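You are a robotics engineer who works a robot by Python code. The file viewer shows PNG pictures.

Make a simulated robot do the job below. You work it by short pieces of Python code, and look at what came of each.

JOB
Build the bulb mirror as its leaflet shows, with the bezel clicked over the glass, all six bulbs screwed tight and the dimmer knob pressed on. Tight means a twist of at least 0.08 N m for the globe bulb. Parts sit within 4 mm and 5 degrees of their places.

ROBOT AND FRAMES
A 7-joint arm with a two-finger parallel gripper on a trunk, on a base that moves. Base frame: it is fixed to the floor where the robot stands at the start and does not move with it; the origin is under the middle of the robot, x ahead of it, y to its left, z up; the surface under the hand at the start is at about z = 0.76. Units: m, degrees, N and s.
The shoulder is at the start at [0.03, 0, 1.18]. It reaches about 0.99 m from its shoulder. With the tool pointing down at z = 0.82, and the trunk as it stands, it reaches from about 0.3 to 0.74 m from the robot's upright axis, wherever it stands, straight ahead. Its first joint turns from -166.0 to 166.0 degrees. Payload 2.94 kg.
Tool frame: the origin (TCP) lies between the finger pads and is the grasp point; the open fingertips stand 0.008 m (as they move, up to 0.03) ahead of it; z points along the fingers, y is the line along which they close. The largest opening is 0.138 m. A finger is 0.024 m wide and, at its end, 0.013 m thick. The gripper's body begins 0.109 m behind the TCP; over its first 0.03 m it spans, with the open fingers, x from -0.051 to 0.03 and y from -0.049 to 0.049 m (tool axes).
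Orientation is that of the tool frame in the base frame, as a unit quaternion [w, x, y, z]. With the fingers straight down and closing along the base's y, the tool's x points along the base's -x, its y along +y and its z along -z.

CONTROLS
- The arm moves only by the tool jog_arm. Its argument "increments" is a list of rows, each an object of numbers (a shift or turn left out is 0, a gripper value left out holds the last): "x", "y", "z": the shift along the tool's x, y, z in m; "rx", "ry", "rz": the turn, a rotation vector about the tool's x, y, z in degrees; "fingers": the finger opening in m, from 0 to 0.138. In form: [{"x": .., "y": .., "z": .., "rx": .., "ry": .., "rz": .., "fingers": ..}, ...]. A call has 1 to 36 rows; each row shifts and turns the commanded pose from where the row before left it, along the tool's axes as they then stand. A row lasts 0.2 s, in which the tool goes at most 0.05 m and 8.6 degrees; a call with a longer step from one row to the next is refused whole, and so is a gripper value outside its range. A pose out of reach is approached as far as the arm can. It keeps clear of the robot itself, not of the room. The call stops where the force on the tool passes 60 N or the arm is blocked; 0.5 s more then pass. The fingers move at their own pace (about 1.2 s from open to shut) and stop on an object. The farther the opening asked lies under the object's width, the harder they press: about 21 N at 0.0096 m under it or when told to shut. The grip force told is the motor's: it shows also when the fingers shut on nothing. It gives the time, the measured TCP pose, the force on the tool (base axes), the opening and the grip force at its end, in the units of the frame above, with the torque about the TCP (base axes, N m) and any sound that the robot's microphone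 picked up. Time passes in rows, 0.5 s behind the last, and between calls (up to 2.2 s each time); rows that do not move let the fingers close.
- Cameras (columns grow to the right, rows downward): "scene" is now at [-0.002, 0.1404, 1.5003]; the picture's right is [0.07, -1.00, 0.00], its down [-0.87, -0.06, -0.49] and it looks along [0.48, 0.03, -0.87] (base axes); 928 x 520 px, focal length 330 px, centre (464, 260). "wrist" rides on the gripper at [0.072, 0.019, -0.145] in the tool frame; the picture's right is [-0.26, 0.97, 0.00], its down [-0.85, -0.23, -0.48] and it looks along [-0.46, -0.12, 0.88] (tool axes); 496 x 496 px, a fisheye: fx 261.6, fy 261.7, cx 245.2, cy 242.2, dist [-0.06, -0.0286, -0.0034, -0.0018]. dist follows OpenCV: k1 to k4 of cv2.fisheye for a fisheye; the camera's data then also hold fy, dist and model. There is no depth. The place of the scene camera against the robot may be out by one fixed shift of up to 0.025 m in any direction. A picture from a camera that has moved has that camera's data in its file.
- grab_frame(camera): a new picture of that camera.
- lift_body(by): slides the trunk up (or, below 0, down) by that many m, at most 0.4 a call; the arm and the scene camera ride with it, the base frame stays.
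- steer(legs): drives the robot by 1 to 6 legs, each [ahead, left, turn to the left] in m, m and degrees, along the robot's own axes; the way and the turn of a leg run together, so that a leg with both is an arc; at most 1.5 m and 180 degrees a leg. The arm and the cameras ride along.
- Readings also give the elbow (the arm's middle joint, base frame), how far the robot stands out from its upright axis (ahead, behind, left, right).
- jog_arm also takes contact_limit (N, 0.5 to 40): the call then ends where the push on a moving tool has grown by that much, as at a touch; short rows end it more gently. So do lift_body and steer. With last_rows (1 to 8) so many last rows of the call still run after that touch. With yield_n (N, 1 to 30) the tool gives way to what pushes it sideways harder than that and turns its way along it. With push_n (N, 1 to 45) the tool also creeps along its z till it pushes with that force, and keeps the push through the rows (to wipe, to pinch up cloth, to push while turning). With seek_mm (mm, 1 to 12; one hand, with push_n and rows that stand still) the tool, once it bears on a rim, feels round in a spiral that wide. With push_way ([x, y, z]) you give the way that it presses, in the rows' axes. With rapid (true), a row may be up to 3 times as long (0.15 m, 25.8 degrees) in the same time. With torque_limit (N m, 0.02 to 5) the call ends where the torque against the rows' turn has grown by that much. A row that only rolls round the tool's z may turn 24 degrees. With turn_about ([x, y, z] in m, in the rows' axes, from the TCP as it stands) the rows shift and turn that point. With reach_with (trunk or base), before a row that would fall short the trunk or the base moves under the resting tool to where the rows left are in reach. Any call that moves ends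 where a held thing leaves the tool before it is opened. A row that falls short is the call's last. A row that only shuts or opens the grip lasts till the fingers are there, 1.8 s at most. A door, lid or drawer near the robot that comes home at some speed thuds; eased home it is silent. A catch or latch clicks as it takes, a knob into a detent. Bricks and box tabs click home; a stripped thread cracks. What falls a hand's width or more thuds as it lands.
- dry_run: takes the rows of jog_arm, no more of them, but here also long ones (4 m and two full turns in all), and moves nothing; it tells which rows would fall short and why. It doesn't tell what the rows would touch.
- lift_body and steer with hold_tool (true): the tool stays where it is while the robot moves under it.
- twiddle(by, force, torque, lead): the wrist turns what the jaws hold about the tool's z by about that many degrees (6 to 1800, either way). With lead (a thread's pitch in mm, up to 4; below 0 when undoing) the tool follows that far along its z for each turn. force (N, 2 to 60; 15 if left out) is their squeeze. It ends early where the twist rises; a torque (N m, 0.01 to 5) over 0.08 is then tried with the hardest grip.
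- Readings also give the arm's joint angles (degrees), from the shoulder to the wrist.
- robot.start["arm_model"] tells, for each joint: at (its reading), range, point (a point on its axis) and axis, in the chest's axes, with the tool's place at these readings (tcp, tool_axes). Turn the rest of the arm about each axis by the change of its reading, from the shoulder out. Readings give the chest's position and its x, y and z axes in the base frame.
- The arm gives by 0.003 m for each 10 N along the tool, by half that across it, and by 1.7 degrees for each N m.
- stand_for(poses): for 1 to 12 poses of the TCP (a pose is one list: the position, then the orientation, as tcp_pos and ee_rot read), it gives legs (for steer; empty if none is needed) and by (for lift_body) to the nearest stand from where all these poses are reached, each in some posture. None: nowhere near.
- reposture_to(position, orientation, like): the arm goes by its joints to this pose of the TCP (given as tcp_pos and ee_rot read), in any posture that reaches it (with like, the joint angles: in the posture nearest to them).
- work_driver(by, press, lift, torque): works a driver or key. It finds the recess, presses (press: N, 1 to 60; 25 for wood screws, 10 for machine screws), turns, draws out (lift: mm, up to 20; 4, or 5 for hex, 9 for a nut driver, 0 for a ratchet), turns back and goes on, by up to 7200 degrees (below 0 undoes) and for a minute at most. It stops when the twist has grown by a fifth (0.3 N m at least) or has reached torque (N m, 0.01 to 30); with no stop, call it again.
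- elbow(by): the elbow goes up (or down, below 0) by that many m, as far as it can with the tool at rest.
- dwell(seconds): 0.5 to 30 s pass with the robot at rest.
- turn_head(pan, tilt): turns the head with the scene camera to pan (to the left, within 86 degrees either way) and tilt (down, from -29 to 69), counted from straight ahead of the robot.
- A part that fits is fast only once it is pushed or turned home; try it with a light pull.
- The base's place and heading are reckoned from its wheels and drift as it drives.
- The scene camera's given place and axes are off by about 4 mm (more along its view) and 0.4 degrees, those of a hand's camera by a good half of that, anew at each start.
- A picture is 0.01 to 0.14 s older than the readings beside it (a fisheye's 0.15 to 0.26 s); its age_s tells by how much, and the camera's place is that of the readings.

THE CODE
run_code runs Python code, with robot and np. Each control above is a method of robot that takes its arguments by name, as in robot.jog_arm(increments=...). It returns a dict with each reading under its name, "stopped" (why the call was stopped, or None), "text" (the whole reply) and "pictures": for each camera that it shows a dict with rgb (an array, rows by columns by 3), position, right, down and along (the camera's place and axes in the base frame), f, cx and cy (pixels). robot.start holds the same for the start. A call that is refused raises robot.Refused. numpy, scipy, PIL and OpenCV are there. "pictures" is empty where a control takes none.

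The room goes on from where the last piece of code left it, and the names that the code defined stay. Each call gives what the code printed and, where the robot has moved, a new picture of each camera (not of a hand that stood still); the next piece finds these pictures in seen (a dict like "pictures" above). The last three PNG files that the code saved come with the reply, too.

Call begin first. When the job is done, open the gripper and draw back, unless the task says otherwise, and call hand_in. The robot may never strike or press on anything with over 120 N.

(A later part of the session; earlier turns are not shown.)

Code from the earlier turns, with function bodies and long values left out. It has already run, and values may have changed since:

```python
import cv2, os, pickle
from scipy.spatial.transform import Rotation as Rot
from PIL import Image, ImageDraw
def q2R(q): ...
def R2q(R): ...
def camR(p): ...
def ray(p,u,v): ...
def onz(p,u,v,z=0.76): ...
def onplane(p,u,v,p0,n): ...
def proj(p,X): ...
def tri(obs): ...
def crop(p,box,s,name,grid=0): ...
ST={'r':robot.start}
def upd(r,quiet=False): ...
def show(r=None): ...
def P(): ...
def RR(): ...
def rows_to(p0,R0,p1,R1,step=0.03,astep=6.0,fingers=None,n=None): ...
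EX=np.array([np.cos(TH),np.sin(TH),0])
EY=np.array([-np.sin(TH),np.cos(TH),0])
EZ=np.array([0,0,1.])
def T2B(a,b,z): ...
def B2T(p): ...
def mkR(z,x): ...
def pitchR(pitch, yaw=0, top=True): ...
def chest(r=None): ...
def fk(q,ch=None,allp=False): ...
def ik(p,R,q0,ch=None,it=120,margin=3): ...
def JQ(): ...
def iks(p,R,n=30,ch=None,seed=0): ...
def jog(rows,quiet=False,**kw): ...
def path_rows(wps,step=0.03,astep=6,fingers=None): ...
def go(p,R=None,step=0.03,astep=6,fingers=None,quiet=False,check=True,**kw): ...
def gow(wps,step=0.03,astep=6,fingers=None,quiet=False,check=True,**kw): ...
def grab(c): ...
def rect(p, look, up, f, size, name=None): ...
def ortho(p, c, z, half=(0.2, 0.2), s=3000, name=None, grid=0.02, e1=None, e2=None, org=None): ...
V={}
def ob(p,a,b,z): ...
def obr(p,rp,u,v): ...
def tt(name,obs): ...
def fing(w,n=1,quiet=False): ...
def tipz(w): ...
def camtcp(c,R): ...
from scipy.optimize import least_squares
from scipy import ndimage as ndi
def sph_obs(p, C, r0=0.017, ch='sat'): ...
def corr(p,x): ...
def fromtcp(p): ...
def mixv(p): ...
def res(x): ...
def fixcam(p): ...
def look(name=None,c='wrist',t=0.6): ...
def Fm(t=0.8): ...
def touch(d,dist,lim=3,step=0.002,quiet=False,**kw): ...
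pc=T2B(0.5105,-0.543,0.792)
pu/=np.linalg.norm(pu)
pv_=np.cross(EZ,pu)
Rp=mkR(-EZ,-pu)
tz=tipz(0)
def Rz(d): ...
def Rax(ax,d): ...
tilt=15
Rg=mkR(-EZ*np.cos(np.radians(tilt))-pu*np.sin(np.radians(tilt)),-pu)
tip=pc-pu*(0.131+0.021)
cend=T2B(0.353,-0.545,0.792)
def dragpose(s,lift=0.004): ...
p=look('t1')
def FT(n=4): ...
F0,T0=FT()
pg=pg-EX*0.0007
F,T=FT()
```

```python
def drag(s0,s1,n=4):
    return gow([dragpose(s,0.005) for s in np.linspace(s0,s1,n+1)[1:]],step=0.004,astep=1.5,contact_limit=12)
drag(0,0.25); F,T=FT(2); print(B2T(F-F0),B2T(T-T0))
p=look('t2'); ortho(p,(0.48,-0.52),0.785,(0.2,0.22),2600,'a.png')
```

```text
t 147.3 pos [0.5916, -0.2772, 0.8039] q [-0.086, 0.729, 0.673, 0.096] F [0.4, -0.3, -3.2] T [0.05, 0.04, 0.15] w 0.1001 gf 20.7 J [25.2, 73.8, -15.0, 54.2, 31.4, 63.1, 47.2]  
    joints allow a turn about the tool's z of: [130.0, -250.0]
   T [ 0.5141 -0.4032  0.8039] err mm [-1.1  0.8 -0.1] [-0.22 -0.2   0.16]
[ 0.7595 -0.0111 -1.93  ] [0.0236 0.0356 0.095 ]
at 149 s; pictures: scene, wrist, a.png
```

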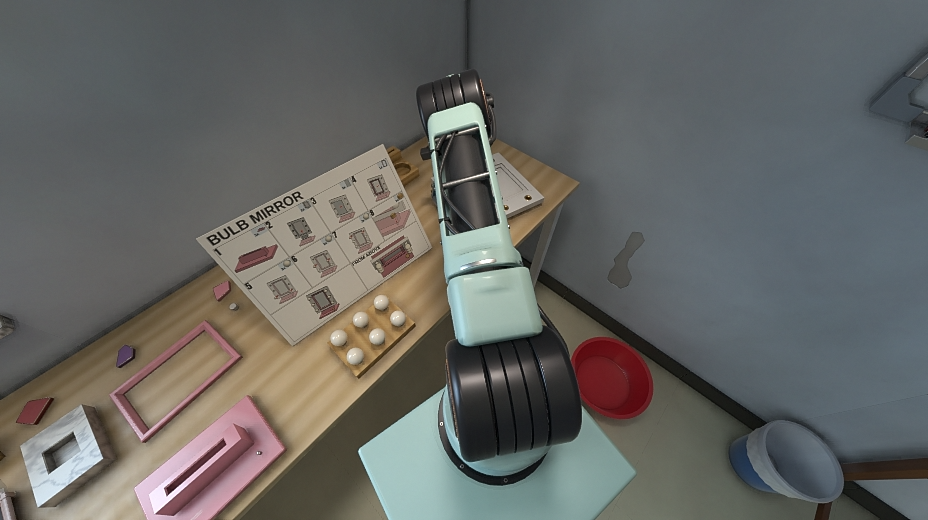

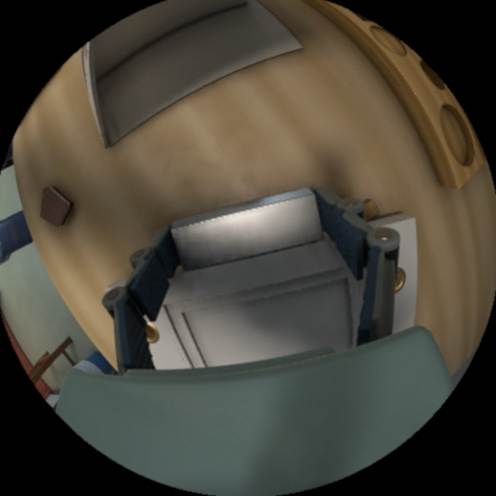

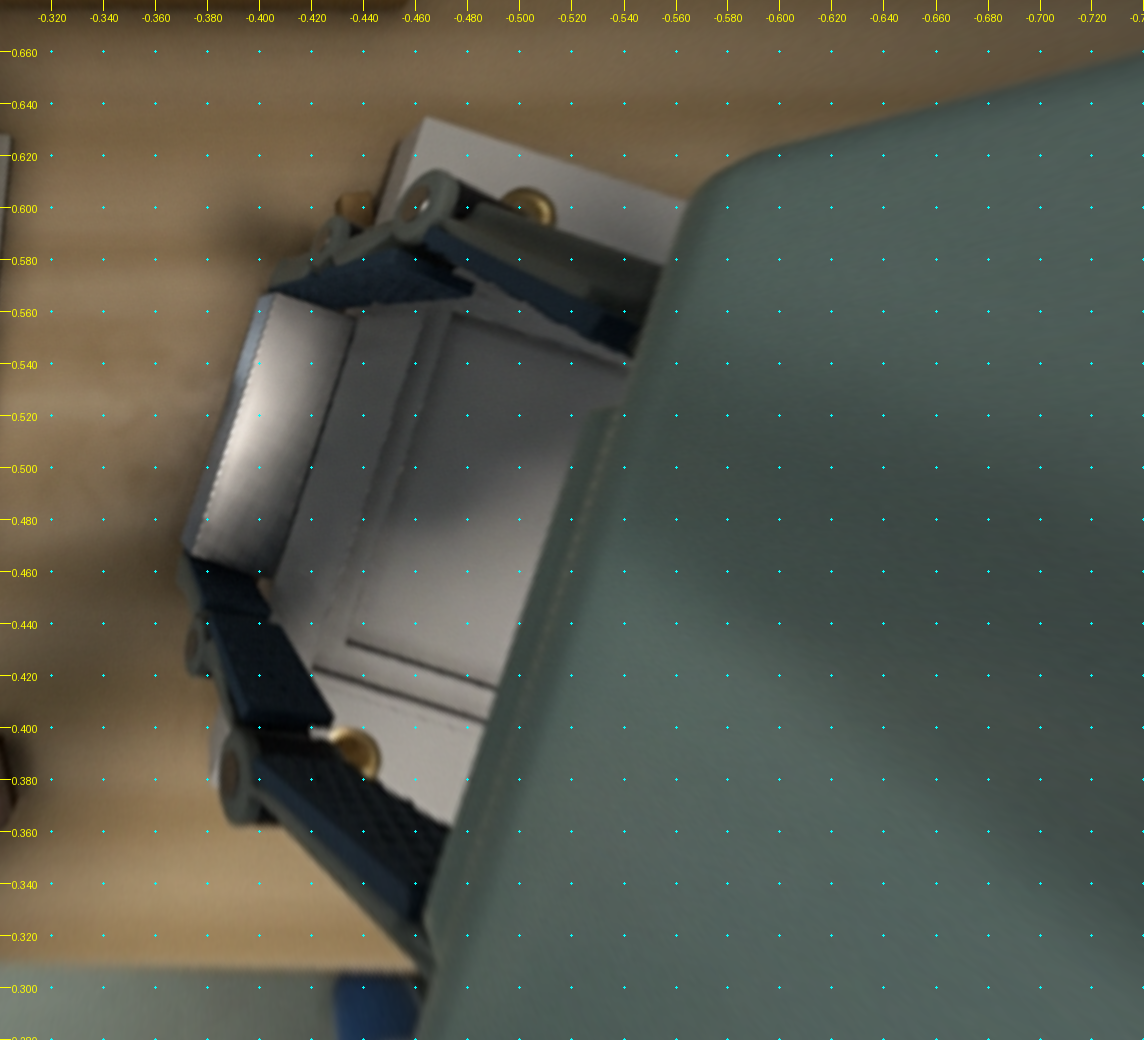

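```python
drag(0.25,0.45); F,T=FT(2); print(B2T(F-F0),B2T(T-T0))
drag(0.45,0.65); F,T=FT(2); print(B2T(F-F0),B2T(T-T0))
p=look('t3'); ortho(p,(0.52,-0.52),0.772,(0.16,0.2),2800,'a.png')
```

```text
t 152.5 pos [0.6087, -0.2989, 0.804] q [-0.071, 0.832, 0.54, 0.107] F [0.9, -0.6, -3.4] T [0.23, -0.17, 0.08] w 0.1001 gf 21.0 J [26.0, 75.2, -17.0, 51.7, 36.1, 61.3, 63.5]  
    joints allow a turn about the tool's z of: [110.0, -260.0]
   T [ 0.5259 -0.4282  0.804 ] err mm [-0.8 -1.5 -0. ] [-0.17  0.24  0.01]
[ 0.1384 -0.345  -2.99  ] [ 0.1578 -0.2058  0.015 ]
t 157.2 pos [0.6205, -0.3303, 0.8046] q [-0.05, 0.911, 0.392, 0.118] F [0.0, -0.6, -2.7] T [0.04, -0.29, 0.01] w 0.1001 gf 20.6 J [27.0, 76.0, -19.4, 50.2, 40.2, 58.2, 79.3]  
    joints allow a turn about the tool's z of: [100.0, -280.0]
   T [ 0.5303 -0.4614  0.8046] err mm [0.8 1.4 0.6] [-0.25  0.13 -0.17]
[-0.3712 -0.4634 -2.295 ] [-0.036  -0.2893  0.005 ]
at 159 s; pictures: scene, wrist, a.png
```

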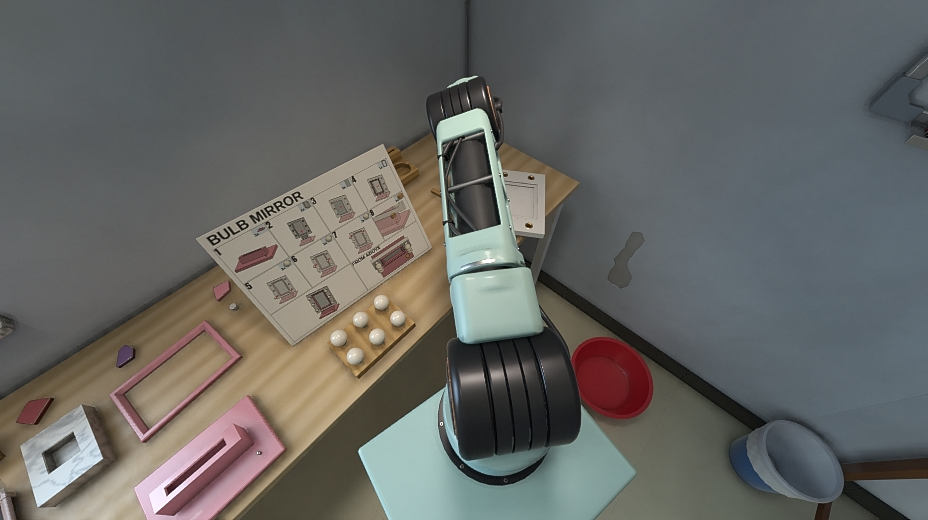

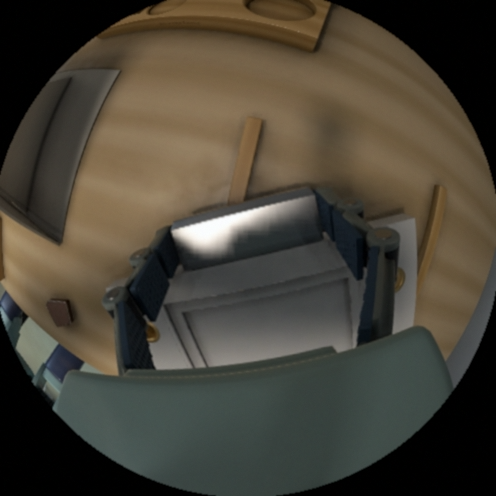

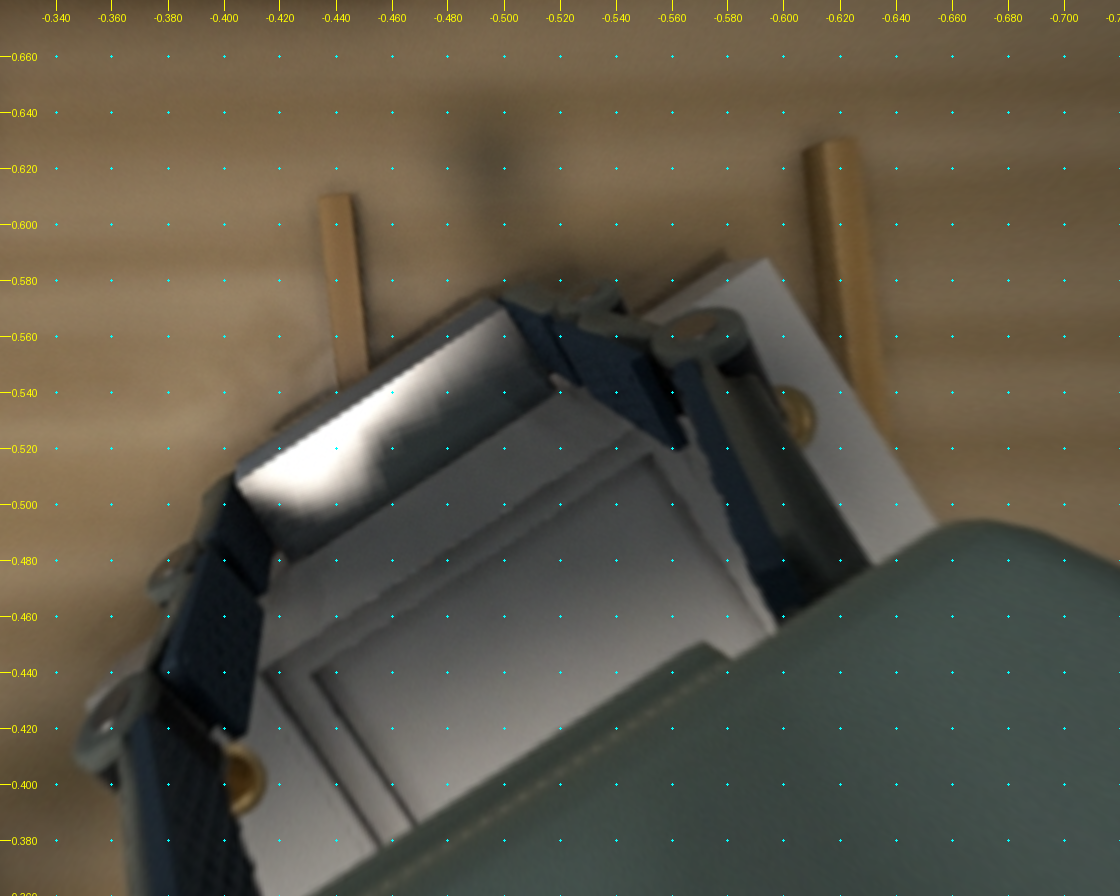

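```python
drag(0.65,0.85); F,T=FT(2); print(B2T(F-F0),B2T(T-T0))
drag(0.85,1.0); F,T=FT(2); print(B2T(F-F0),B2T(T-T0))
p=look('t4'); ortho(p,(0.52,-0.54),0.772,(0.16,0.2),2800,'a.png')
s_=look('t4s','scene'); crop(s_,(440,130,620,290),6,'b.png')
```

```text
t 162.6 pos [0.6191, -0.3797, 0.8042] q [-0.031, 0.962, 0.238, 0.129] F [-0.5, 0.3, 0.3] T [-0.26, -0.27, 0.12] w 0.1001 gf 20.9 J [29.4, 77.7, -22.0, 47.7, 43.3, 55.8, 94.1]  
    joints allow a turn about the tool's z of: [80.0, -290.0]
   T [ 0.5178 -0.5092  0.8042] err mm [ 0.3 -1.6  0.2] [ 0.03 -0.27  0.32]
[-0.0415 -0.4574  0.04  ] [-0.2279 -0.1424  0.065 ]
t 166.6 pos [0.6079, -0.417, 0.8039] q [-0.018, 0.985, 0.112, 0.13] F [0.3, 0.2, 0.1] T [0.05, -0.25, 0.02] w 0.1001 gf 20.6 J [31.1, 78.7, -24.6, 46.2, 45.1, 54.5, 106.3]  
    joints allow a turn about the tool's z of: [70.0, -300.0]
   T [ 0.4985 -0.5431  0.8039] err mm [-0.8  1.1 -0.1] [0.37 0.01 0.01]
[-0.068   0.7392 -0.535 ] [-0.0259 -0.2455 -0.065 ]
at 169 s; pictures: scene, wrist, a.png, b.png
```

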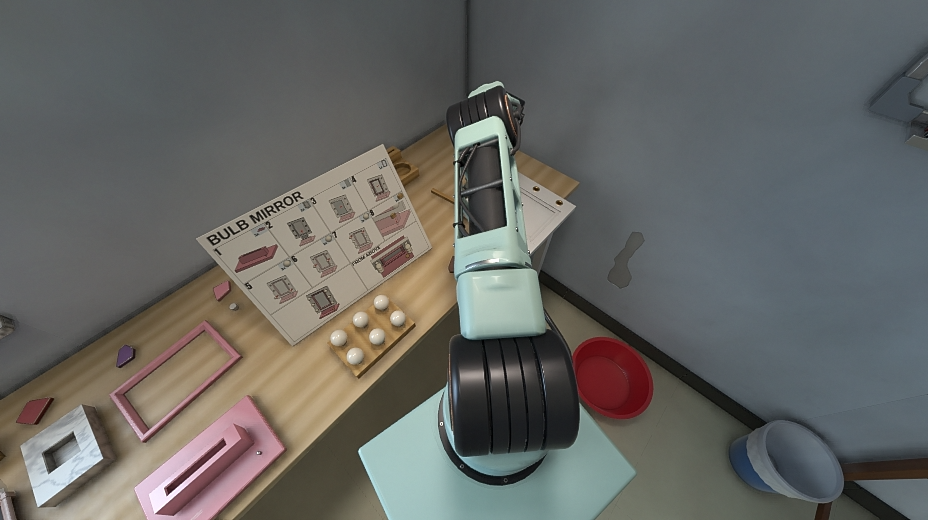

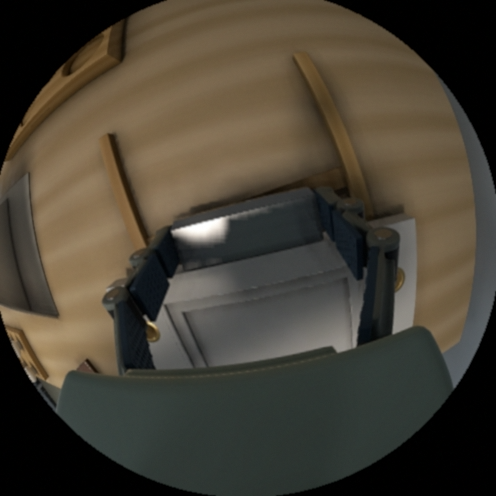

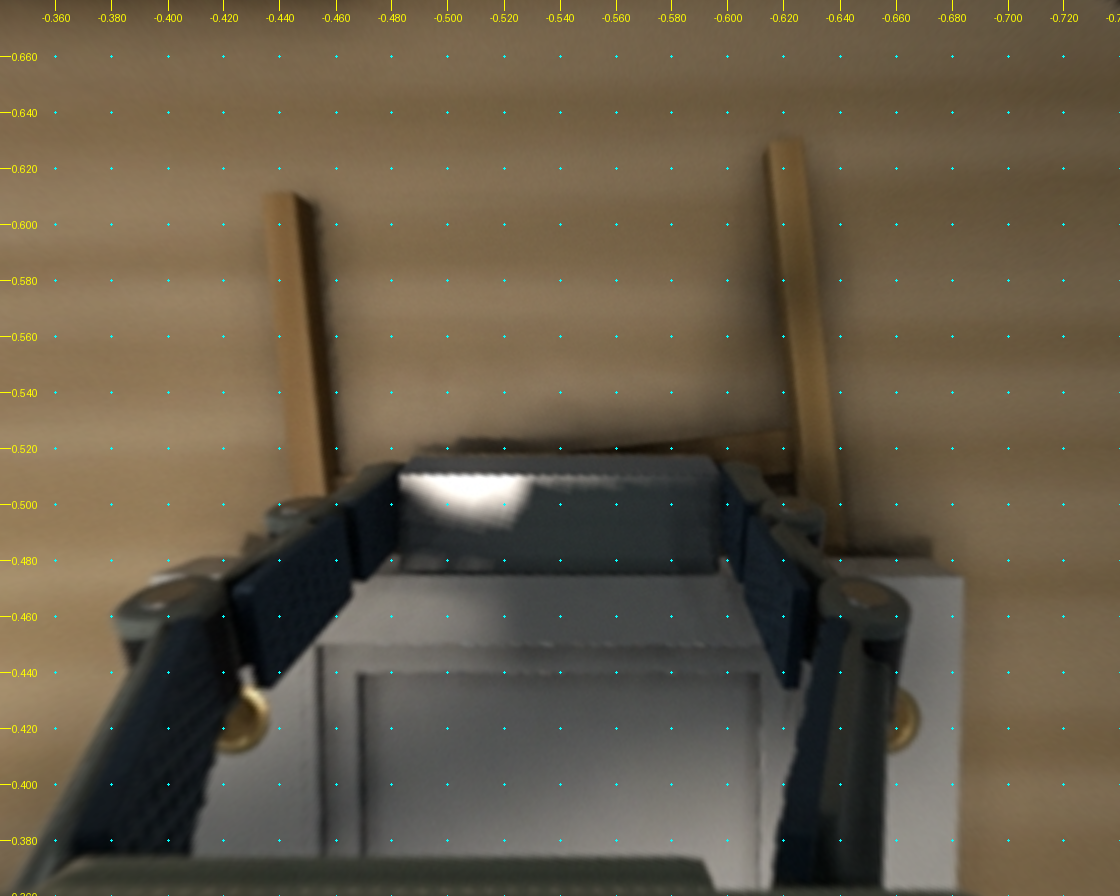

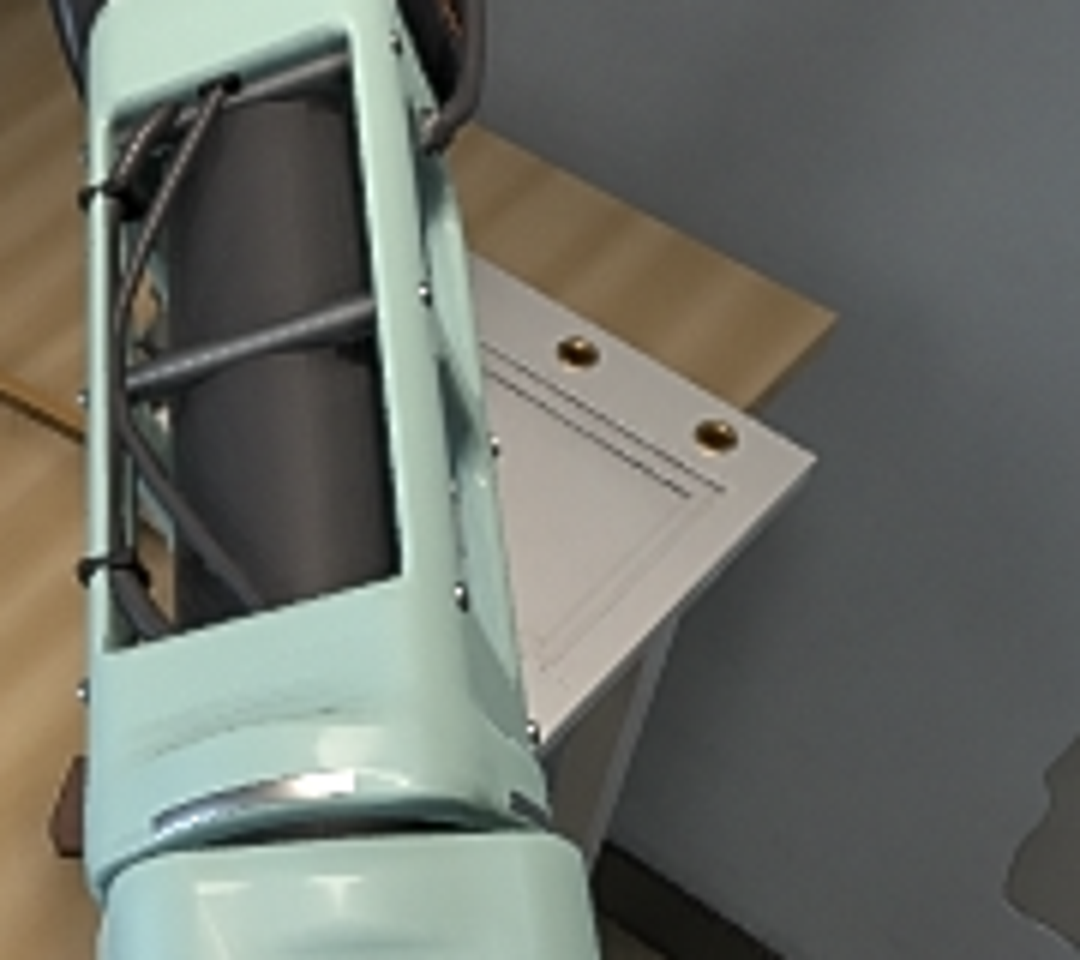

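```python
def about(c,Q,p=None,R=None):
    p=P() if p is None else p; R=RR() if R is None else R
    return c+Q@(p-c),Q@R
p_,R_=dragpose(1,0.005); cpiv=T2B(0.392,-0.545,0.773)
for th in (1.5,3,4,5):
    p1,R1=about(cpiv,Rax(EY,-th),p_,R_)
    go(p1,R1,step=0.002,astep=0.7,quiet=True,check=False,contact_limit=8); F,T=FT(3); print(th,B2T(P()),B2T(F-F0),B2T(T-T0))
    if B2T(T-T0)[1]>-0.04: break
```

```text
1.5 [ 0.4986 -0.5443  0.8061] [0.6649 0.4092 0.2033] [ 0.4438 -0.1521 -0.08  ]
3 [ 0.4957 -0.5421  0.8104] [ 0.4929 -0.8989  0.9167] [ 0.3984 -0.0971  0.0433]
4 [ 0.4968 -0.5461  0.8103] [-1.1199  0.8726  0.9   ] [0.5678 0.1477 0.0133]
at 176 s; pictures: scene, wrist
```

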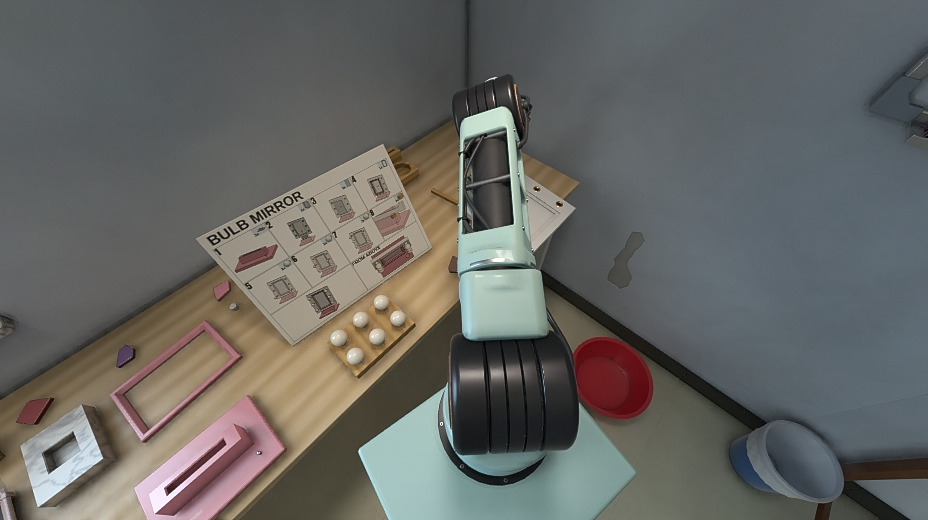

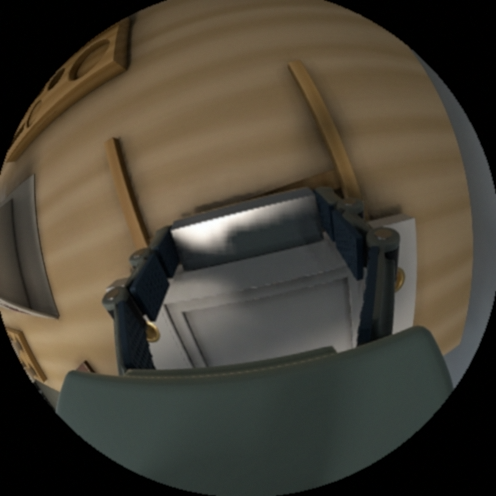

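```python
jog([dict(fingers=0.094),dict(),dict(fingers=0.098),dict(),dict(fingers=0.102),dict(),dict(fingers=0.108),dict(fingers=0.122),dict()])
F,T=FT(2); print(B2T(F-F0),B2T(T-T0))
go(P()-RR()[:,2]*0.06,RR(),step=0.01)
fing(0.138,1,True)
go(T2B(0.30,-0.54,0.92),pitchR(88,-178,False)); p=look('u1')
ortho(p,(0.36,-0.545),0.787,(0.18,0.17),3200,'a.png')
```

```text
t 179.1 pos [0.6075, -0.4207, 0.8094] q [-0.016, 0.98, 0.112, 0.166] F [1.5, -0.2, -0.4] T [-0.01, 0.03, 0.02] w 0.1219 gf 0.1 J [32.6, 75.4, -21.2, 52.5, 48.1, 49.7, 100.1]  
    mean force: [-0.26, 0.33, 0.04] | joints allow a turn about the tool's z of: [80.0, -310.0]
[ 0.1107 -0.2206  0.185 ] [0.0262 0.0247 0.005 ]
t 181.7 pos [0.5882, -0.424, 0.8662] q [-0.015, 0.98, 0.11, 0.168] F [0.3, 0.7, -0.5] T [-0.03, 0.01, 0.03] w 0.1219 gf 0.1 J [32.0, 67.1, -23.0, 60.3, 48.3, 51.7, 97.7]  
    joints allow a turn about the tool's z of: [80.0, -310.0]
   T [ 0.4777 -0.5454  0.8662] err mm [-0.   0.8  0.1] [-0.05 -0.23 -0.25]
t 184.3 pos [0.4124, -0.4596, 0.9211] q [0.005, 0.991, 0.133, -0.014] F [0.2, -0.1, -0.4] T [0.01, 0.03, -0.02] w 0.1382 gf 0.0 J [28.7, 56.4, -35.4, 76.2, 32.6, 58.0, 95.6]  
    joints allow a turn about the tool's z of: [90.0, -320.0]
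   T [ 0.2984 -0.5406  0.9211] err mm [-1.4 -0.9  1.1] [-0.25 -0.41  0.29]
at 185 s; pictures: scene, wrist, a.png
```

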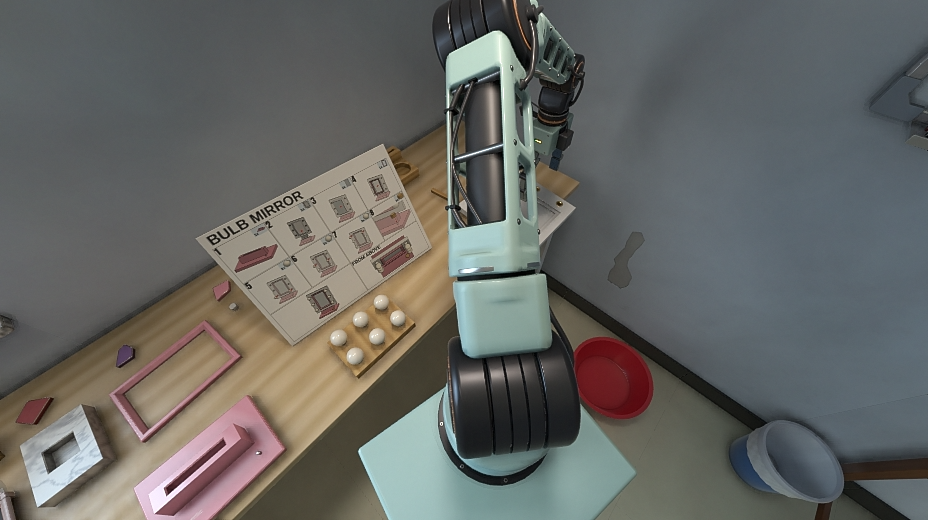

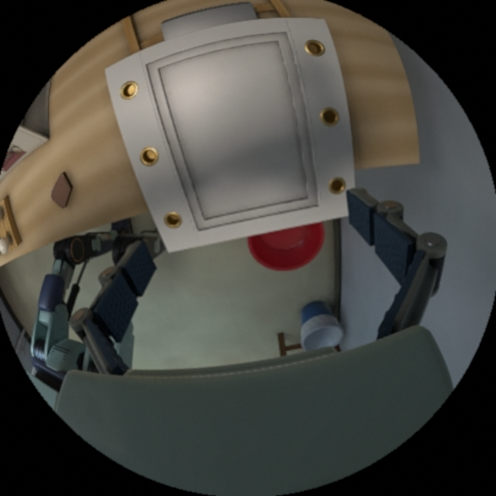

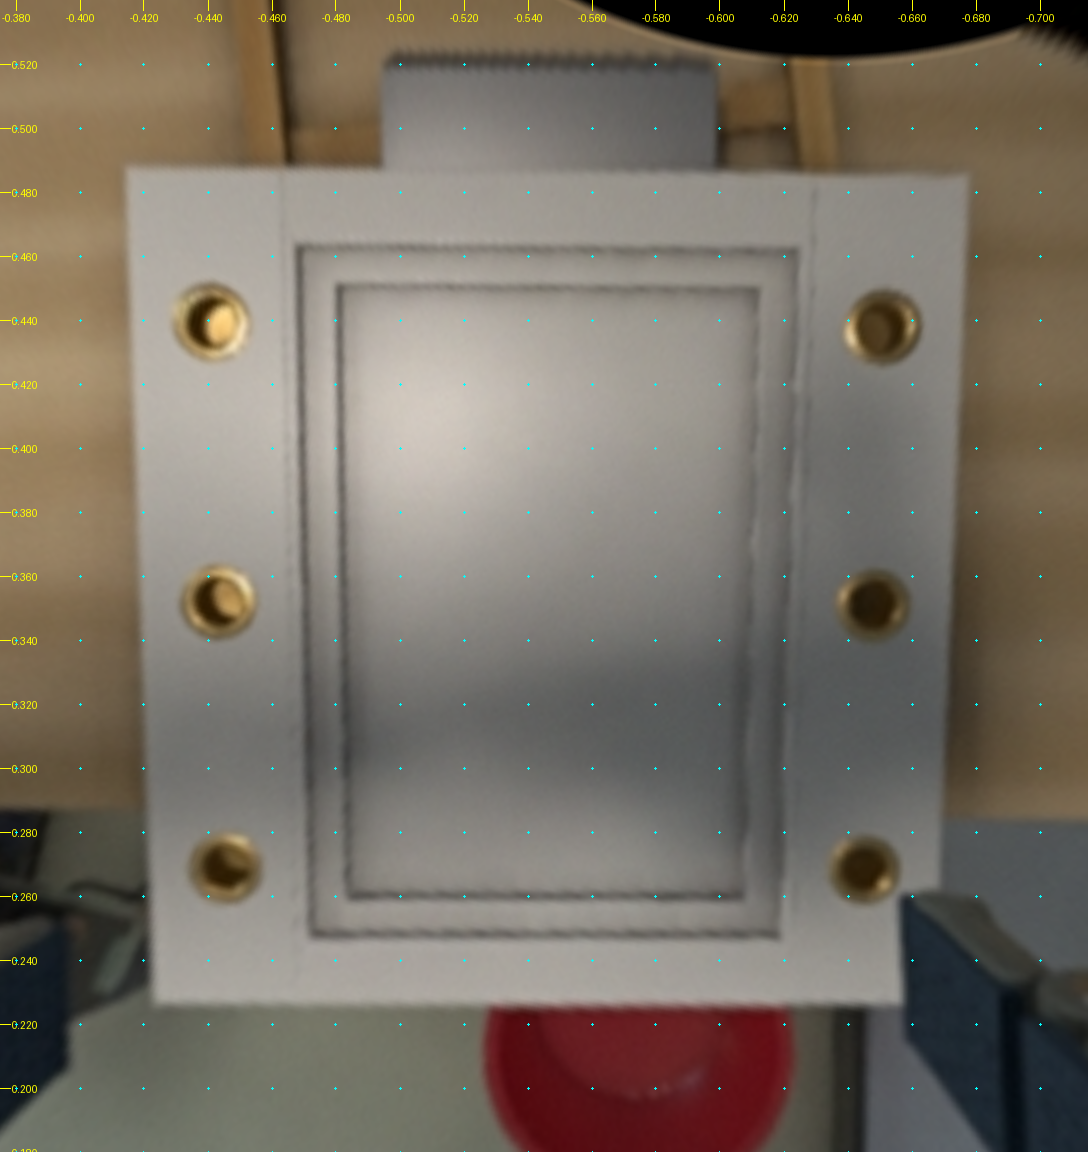

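```python
CAM0=fixcam(dict(V['k0'],tcp=np.zeros(3),R=np.eye(3)))   # wrist camera in the tool frame
def gmask(w):
    m=np.zeros((496,496),np.uint8)
    yy,xx=np.mgrid[:496,:496]; m[np.hypot(xx-245.2,yy-242.2)>252]=1
    cv2.fillPoly(m,[np.array([(40,430),(62,368),(130,366),(250,360),(335,343),(428,321),(462,390),(496,496),(0,496)],np.int32)],1)
    tz=tipz(w)
    for s in (1,-1):
        def box(y0,y1,z0,z1,x=0.0135): return [(a,s*b,c) for a in (-x,x) for b in (y0,y1) for c in (z0,z1)]
        for pts in (box(w/2-0.001,w/2+0.014,tz+0.001,tz-0.03),box(w/2-0.001,w/2+0.019,tz-0.026,tz-0.085,0.0155),box(w/2,w/2+0.019,tz-0.07,tz-0.085)+box(0.02,0.04,-0.105,-0.11)):
            uv=proj(CAM0,np.array(pts)); cv2.fillConvexPoly(m,cv2.convexHull(uv.astype(np.int32)),1)
    return cv2.dilate(m,np.ones((5,5),np.uint8))
def seg(a,b,n,tag=0,t0=0.06,t1=0.94):
    a=np.array(a,float);b=np.array(b,float); t=np.linspace(t0,t1,n)[:,None]
    return np.c_[a+(b-a)*t,np.tile((b-a)/np.linalg.norm(b-a),(n,1))]
def circ(c,r,n=16):
    t=np.linspace(0,2*np.pi,n,endpoint=False)
    return np.c_[c[0]+r*np.cos(t),c[1]+r*np.sin(t),np.full(n,c[2]),-np.sin(t),np.cos(t),np.zeros(n)]
def rectm(hx,hy,z,n=16,c=(0,0)):
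    k=[(c[0]-hx,c[1]-hy,z),(c[0]+hx,c[1]-hy,z),(c[0]+hx,c[1]+hy,z),(c[0]-hx,c[1]+hy,z)]
    return np.vstack([seg(k[i],k[(i+1)%4],n) for i in range(4)])
def xf(M,o,R): return np.c_[o+M[:,:3]@R.T,M[:,3:]@R.T]
def edges(p,M,rad,mode='grad',thr=2.0):
    im=p['rgb'].astype(np.float32); H,W=im.shape[:2]
    uv=proj(p,M[:,:3]); t=proj(p,M[:,:3]+M[:,3:]*1e-4)-uv; t/=np.linalg.norm(t,axis=1)[:,None]+1e-12; n=np.c_[-t[:,1],t[:,0]]
    s=np.arange(-rad-1,rad+1.01,0.25); prof=0
    for k in (-1.5,-0.5,0.5,1.5):
        g=uv[:,None,:]+s[None,:,None]*n[:,None,:]+k*t[:,None,:]
        prof=prof+cv2.remap(im,g[...,0].astype(np.float32),g[...,1].astype(np.float32),cv2.INTER_CUBIC)/4
    prof=ndi.gaussian_filter1d(prof,2,axis=1)
    if mode=='grad': sc=np.linalg.norm(np.gradient(prof,0.25,axis=1),axis=2)
    elif mode=='chroma':
        c=prof/(prof.sum(2,keepdims=True)+10)*600; sc=np.linalg.norm(np.gradient(c,0.25,axis=1),axis=2)
    elif mode=='dark': sc=ndi.gaussian_filter1d(prof.mean(2),2,axis=1,order=2)*16
    sc=sc[:,4:-4]; s=s[4:-4]; k=sc.argmax(1); best=sc.max(1)
    ok=(k>0)&(k<len(s)-1)&(best>thr)&(uv[:,0]>3)&(uv[:,0]<W-4)&(uv[:,1]>3)&(uv[:,1]<H-4)
    kk=np.clip(k,1,len(s)-2); i=np.arange(len(k)); a,b,c=sc[i,kk-1],sc[i,kk],sc[i,kk+1]
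    off=s[kk]+0.25*0.5*(a-c)/(a-2*b+c-1e-9)
    if p.get('model')=='fisheye':
        mk=p['mask'] if 'mask' in p else gmask(p.get('w',0.138))
        ok&=mk[np.clip(uv[:,1],0,H-1).astype(int),np.clip(uv[:,0],0,W-1).astype(int)]==0
    return uv+np.clip(off,-rad,rad)[:,None]*n,n,ok
def fit(views,model,x0,rads=(6,4,2.5,2),prior=None,verbose=True):
    # model(x,i) -> list of (M,mode) for view i
    x=np.array(x0,float)
    for rad in rads:
        E=[[edges(p,M,rad,mode) for M,mode in model(x,i)] for i,p in enumerate(views)]
        def res(x):
            out=[]
            for i,p in enumerate(views):
                for (M,mode),(e,n,ok) in zip(model(x,i),E[i]): out.append((((proj(p,M[:,:3])-e)*n).sum(1))[ok])
            if prior is not None: out.append(prior(x))
            return np.concatenate(out)
        s=least_squares(res,x,loss='cauchy',f_scale=max(0.35,rad/5),x_scale=0.001); x=s.x
    if verbose: print('fit n',len(s.fun),'med res',np.median(np.abs(s.fun)).round(2))
    return x
def draw(p,Ms,name,s=2.6,box=None):
    box=box or (0,0,p['rgb'].shape[1],p['rgb'].shape[0])
    im=Image.fromarray(p['rgb']).crop(box); im=im.resize((int(im.width*s),int(im.height*s)),Image.BICUBIC); d=ImageDraw.Draw(im)
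    for M in Ms:
        if isinstance(M,tuple): M=M[0]
        for u,v in proj(p,M[:,:3]):
            x=(u-box[0]+.5)*s;y=(v-box[1]+.5)*s; d.ellipse([x-1.2,y-1.2,x+1.2,y+1.2],fill=(0,255,0))
    if name: im.save(name)
    return im
def pose6(x,o,R): return o+x[:3],Rot.from_rotvec(x[3:6]*5).as_matrix()@R
def panelM(o,R,d):
    hx,hy,sx,sy,s0,sr=d
    return [(xf(rectm(hx,hy,0,20),o,R),'grad'),(xf(np.vstack([circ((a*sx,s0+b*sy,0),sr) for a in (-1,1) for b in (-1,0,1)]),o,R),'chroma')]
RA=np.stack([np.cross(pu,EZ),pu,EZ],1)
RB=Rax(EY,-6)@np.stack([EY,-EX,EZ],1); oB=T2B(0.353,-0.546,0.787)
V['p4']=V['p4']
vs=[V['p6'],V['p7'],V['t1'],V['p4'],V['u1']]
def mdl(x,i): return panelM(*(pose6(x[:6],pc,RA) if i<4 else pose6(x[6:12],oB,RB)),x[12:])
x=fit(vs,mdl,np.r_[np.zeros(12),0.126,0.131,0.101,0.086,0,0.0115]); PD=x[12:]; print(PD)
oA,RA=pose6(x[:6],pc,RA); oB,RB=pose6(x[6:12],oB,RB); print(B2T(oA),RA[:,2],B2T(oB),[B2T(c) for c in RB.T])
draw(V['u1'],panelM(oB,RB,PD),'a.png')
sh=Image.new('RGB',(1400,1400))
for i,p in enumerate(vs[:4]): sh.paste(ortho(p,(0,0),-0.004,(0.14,0.14),2500,None,0.02,RA[:,1],-RA[:,0],oA),((i%2)*700,(i//2)*700))
sh.save('b.png')
ortho(V['u1'],(0,0),-0.004,(0.125,0.09),5000,'c.png',0.01,RB[:,1],-RB[:,0],oB)
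```

```text
fit n 607 med res 0.3
[ 0.1255  0.1303  0.1009  0.0846 -0.0007  0.0067]
[ 0.5097 -0.5419  0.7934] [-0.002  -0.0002  1.    ] [ 0.3513 -0.5461  0.7893] [array([0.0063, 1.    , 0.0072]), array([-0.9968,  0.0068, -0.0802]), array([-0.0803, -0.0066,  0.9968])]
at 185 s; pictures: a.png, b.png, c.png
```

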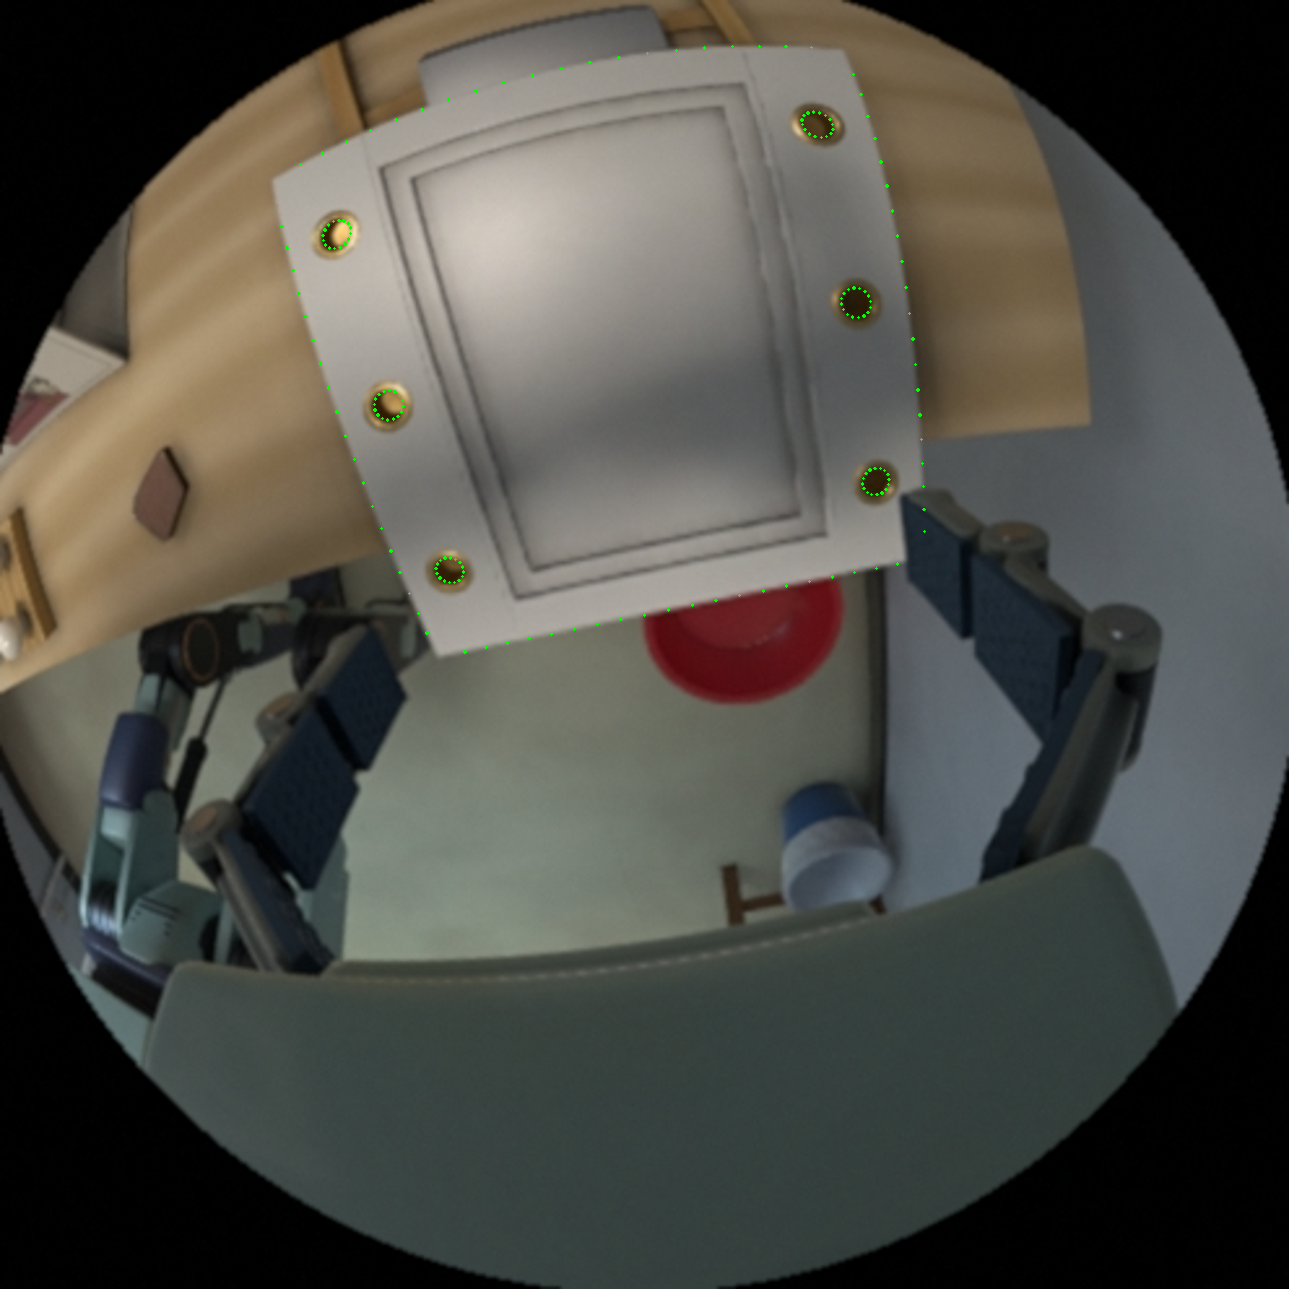

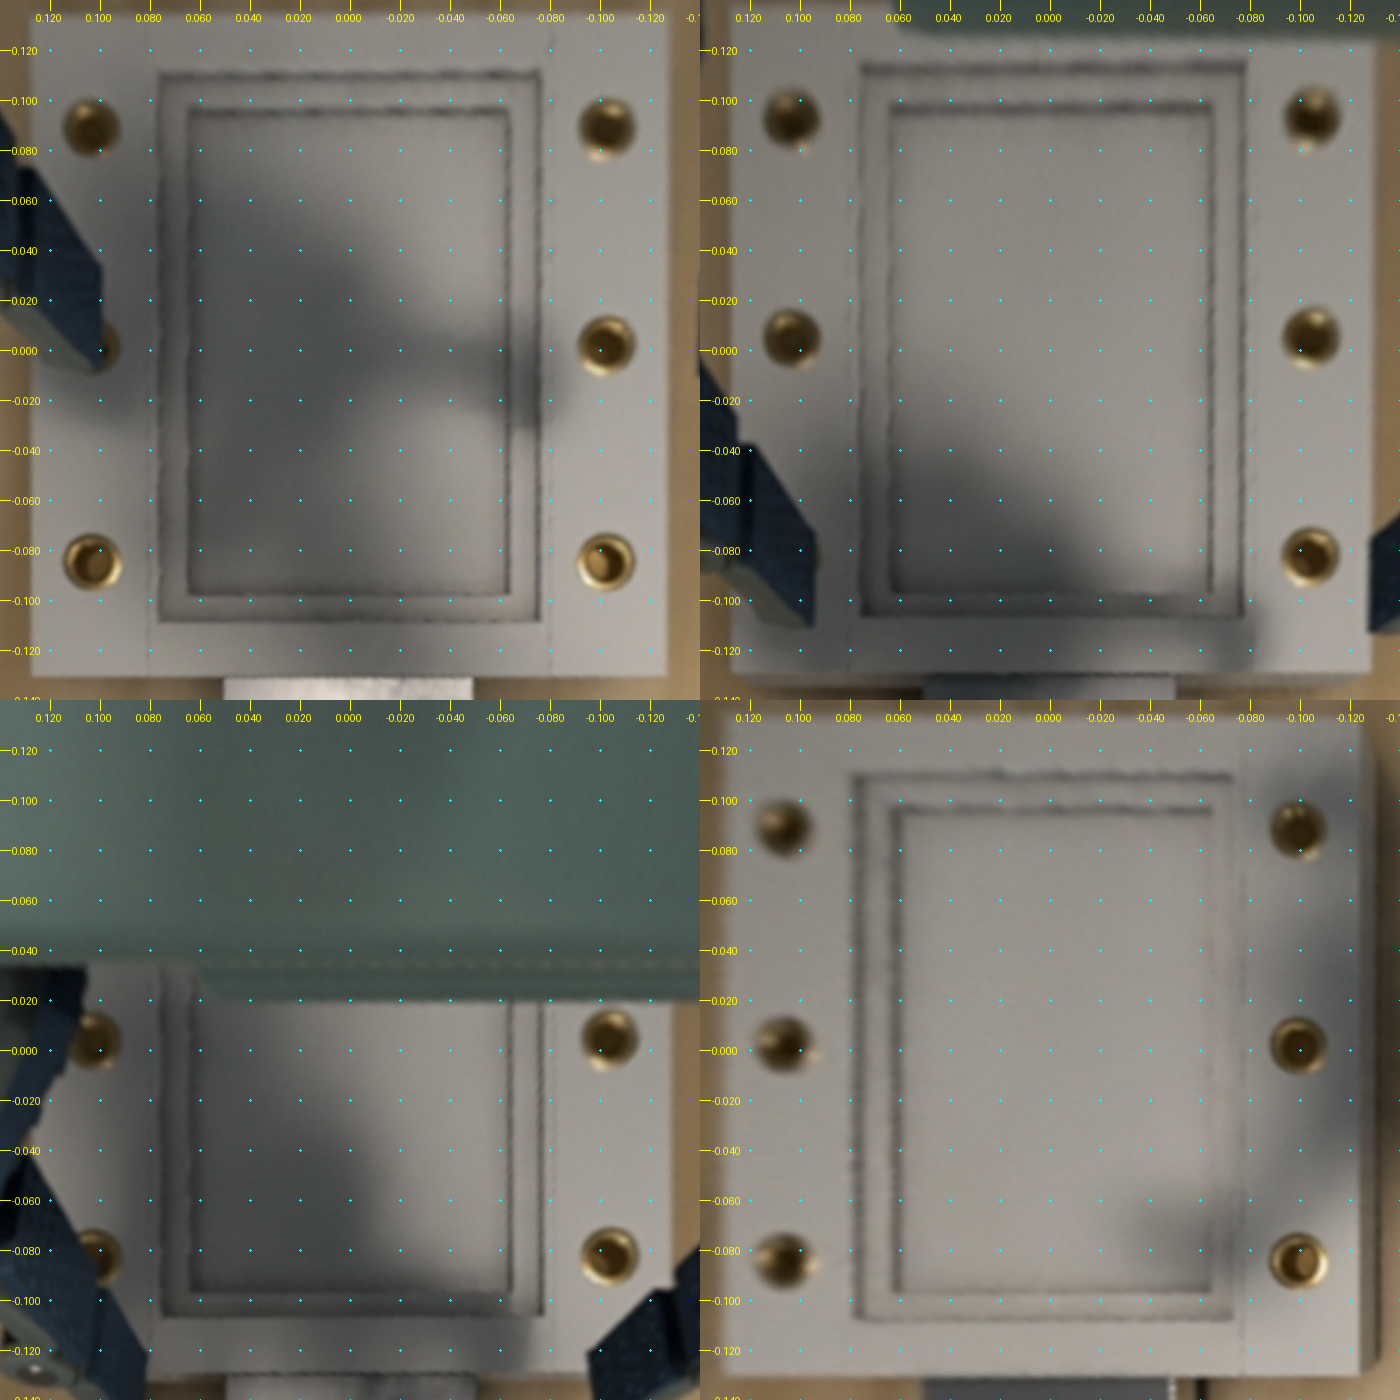

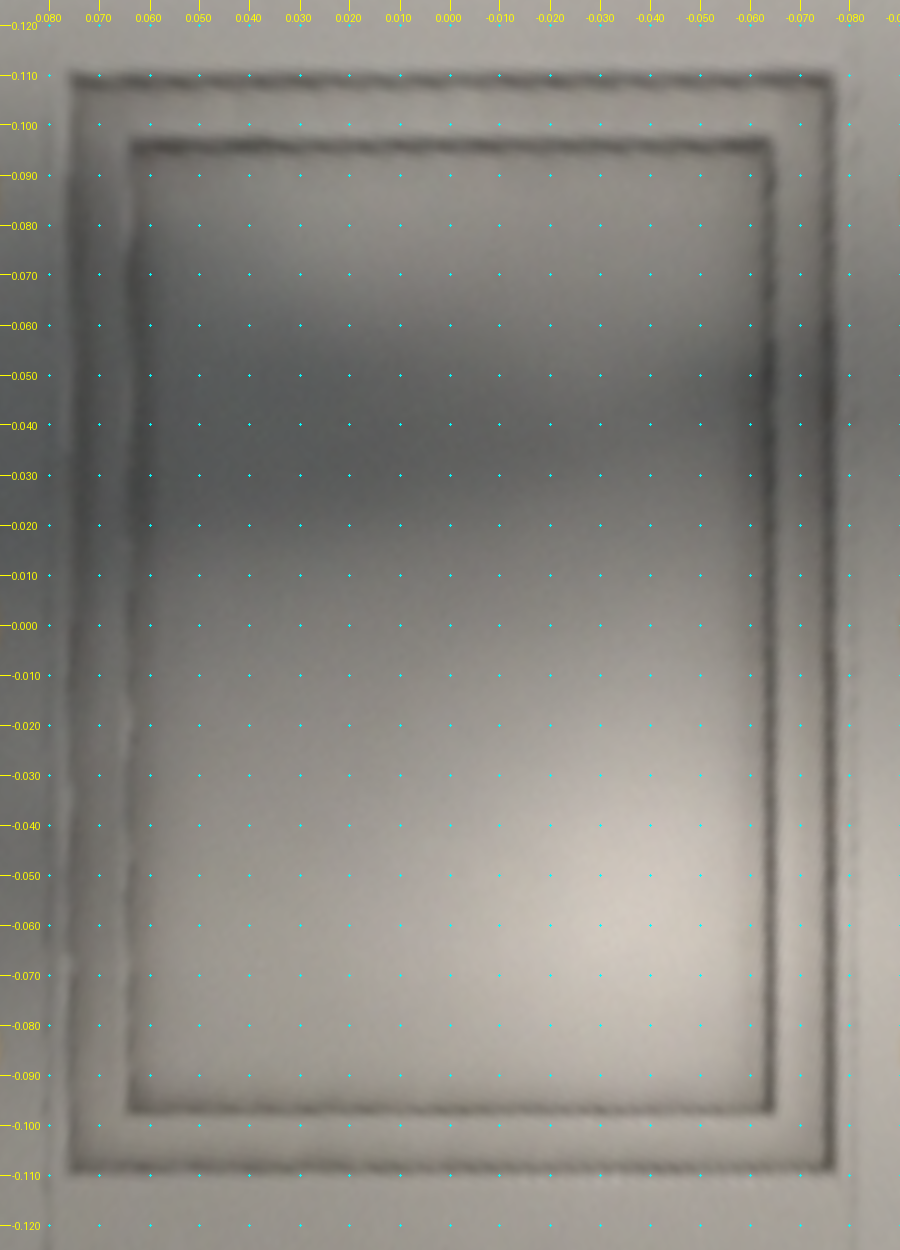

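```python
PD=np.array([0.1255,0.1303,0.101,0.085,0.0,0.0113])
def panelM(o,R,d=None,rec=True):
    hx,hy,sx,sy,s0,sr=PD if d is None else d
    L=[(xf(rectm(hx,hy,0,20),o,R),'grad'),(xf(np.vstack([circ((a*sx,s0+b*sy,0),sr) for a in (-1,1) for b in (-1,0,1)]),o,R),'chroma')]
    if rec: L.append((xf(np.vstack([rectm(0.076,0.1085,-0.002,10),rectm(0.0645,0.097,-0.006,10)]),o,R),'dark'))
    return L
def mdl(x,i): return panelM(*(pose6(x[:6],oA,RA) if i<4 else pose6(x[6:12],oB,RB)),x[12:])
x=fit(vs,mdl,np.r_[np.zeros(12),PD],rads=(2,1.5,1.5)); print(x[12:])
oA,RA=pose6(x[:6],oA,RA); oB,RB=pose6(x[6:12],oB,RB); print(B2T(oA),RA[:,2],B2T(oB),[B2T(c) for c in RB.T])
PD=x[12:].copy()
Rt=np.stack([RB[:,0],RB[:,2],-RB[:,1]],1)
top=oB+RB[:,1]*PD[1]-RB[:,2]*0.010; print('top',B2T(top))
wps=[(T2B(0.26,-0.545,0.95),pitchR(80,-100,False)),(T2B(0.20,-0.545,0.95),mkR(T2B(1,0,-1),EY)),(top-Rt[:,2]*0.07+EZ*0.15,Rt)]
print(robot.dry_run(increments=path_rows(wps,0.05,8.5))['text'])
q=JQ()
for w in wps:
    q,e=ik(*w,q); print(q.round(0),e,B2T(fk(q,allp=True)[2][3]))
```

```text
fit n 820 med res 0.31
[ 0.1258  0.1309  0.1018  0.0855 -0.0002  0.0104]
[ 0.5101 -0.5425  0.793 ] [ 0.0048 -0.0035  1.    ] [ 0.3512 -0.546   0.7886] [array([0.0067, 0.9999, 0.0086]), array([-0.9965,  0.0074, -0.0835]), array([-0.0836, -0.008 ,  0.9965])]
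top [ 0.2216 -0.5449  0.7677]
every row is in reach
[ 36.  43. -22.  91.  14.  41.  26.] 8.543611752162942e-05 [ 0.1976 -0.219   1.4193]
[ 91.  49.  16.  93.  44.  51. -35.] 0.00017859661348722009 [-0.0307 -0.2962  1.3881]
[109.  88.  28.  68.  53.  85. -55.] 7.228983243878739e-05 [-0.1508 -0.3206  1.1603]
at 185 s; pictures: scene, wrist
```

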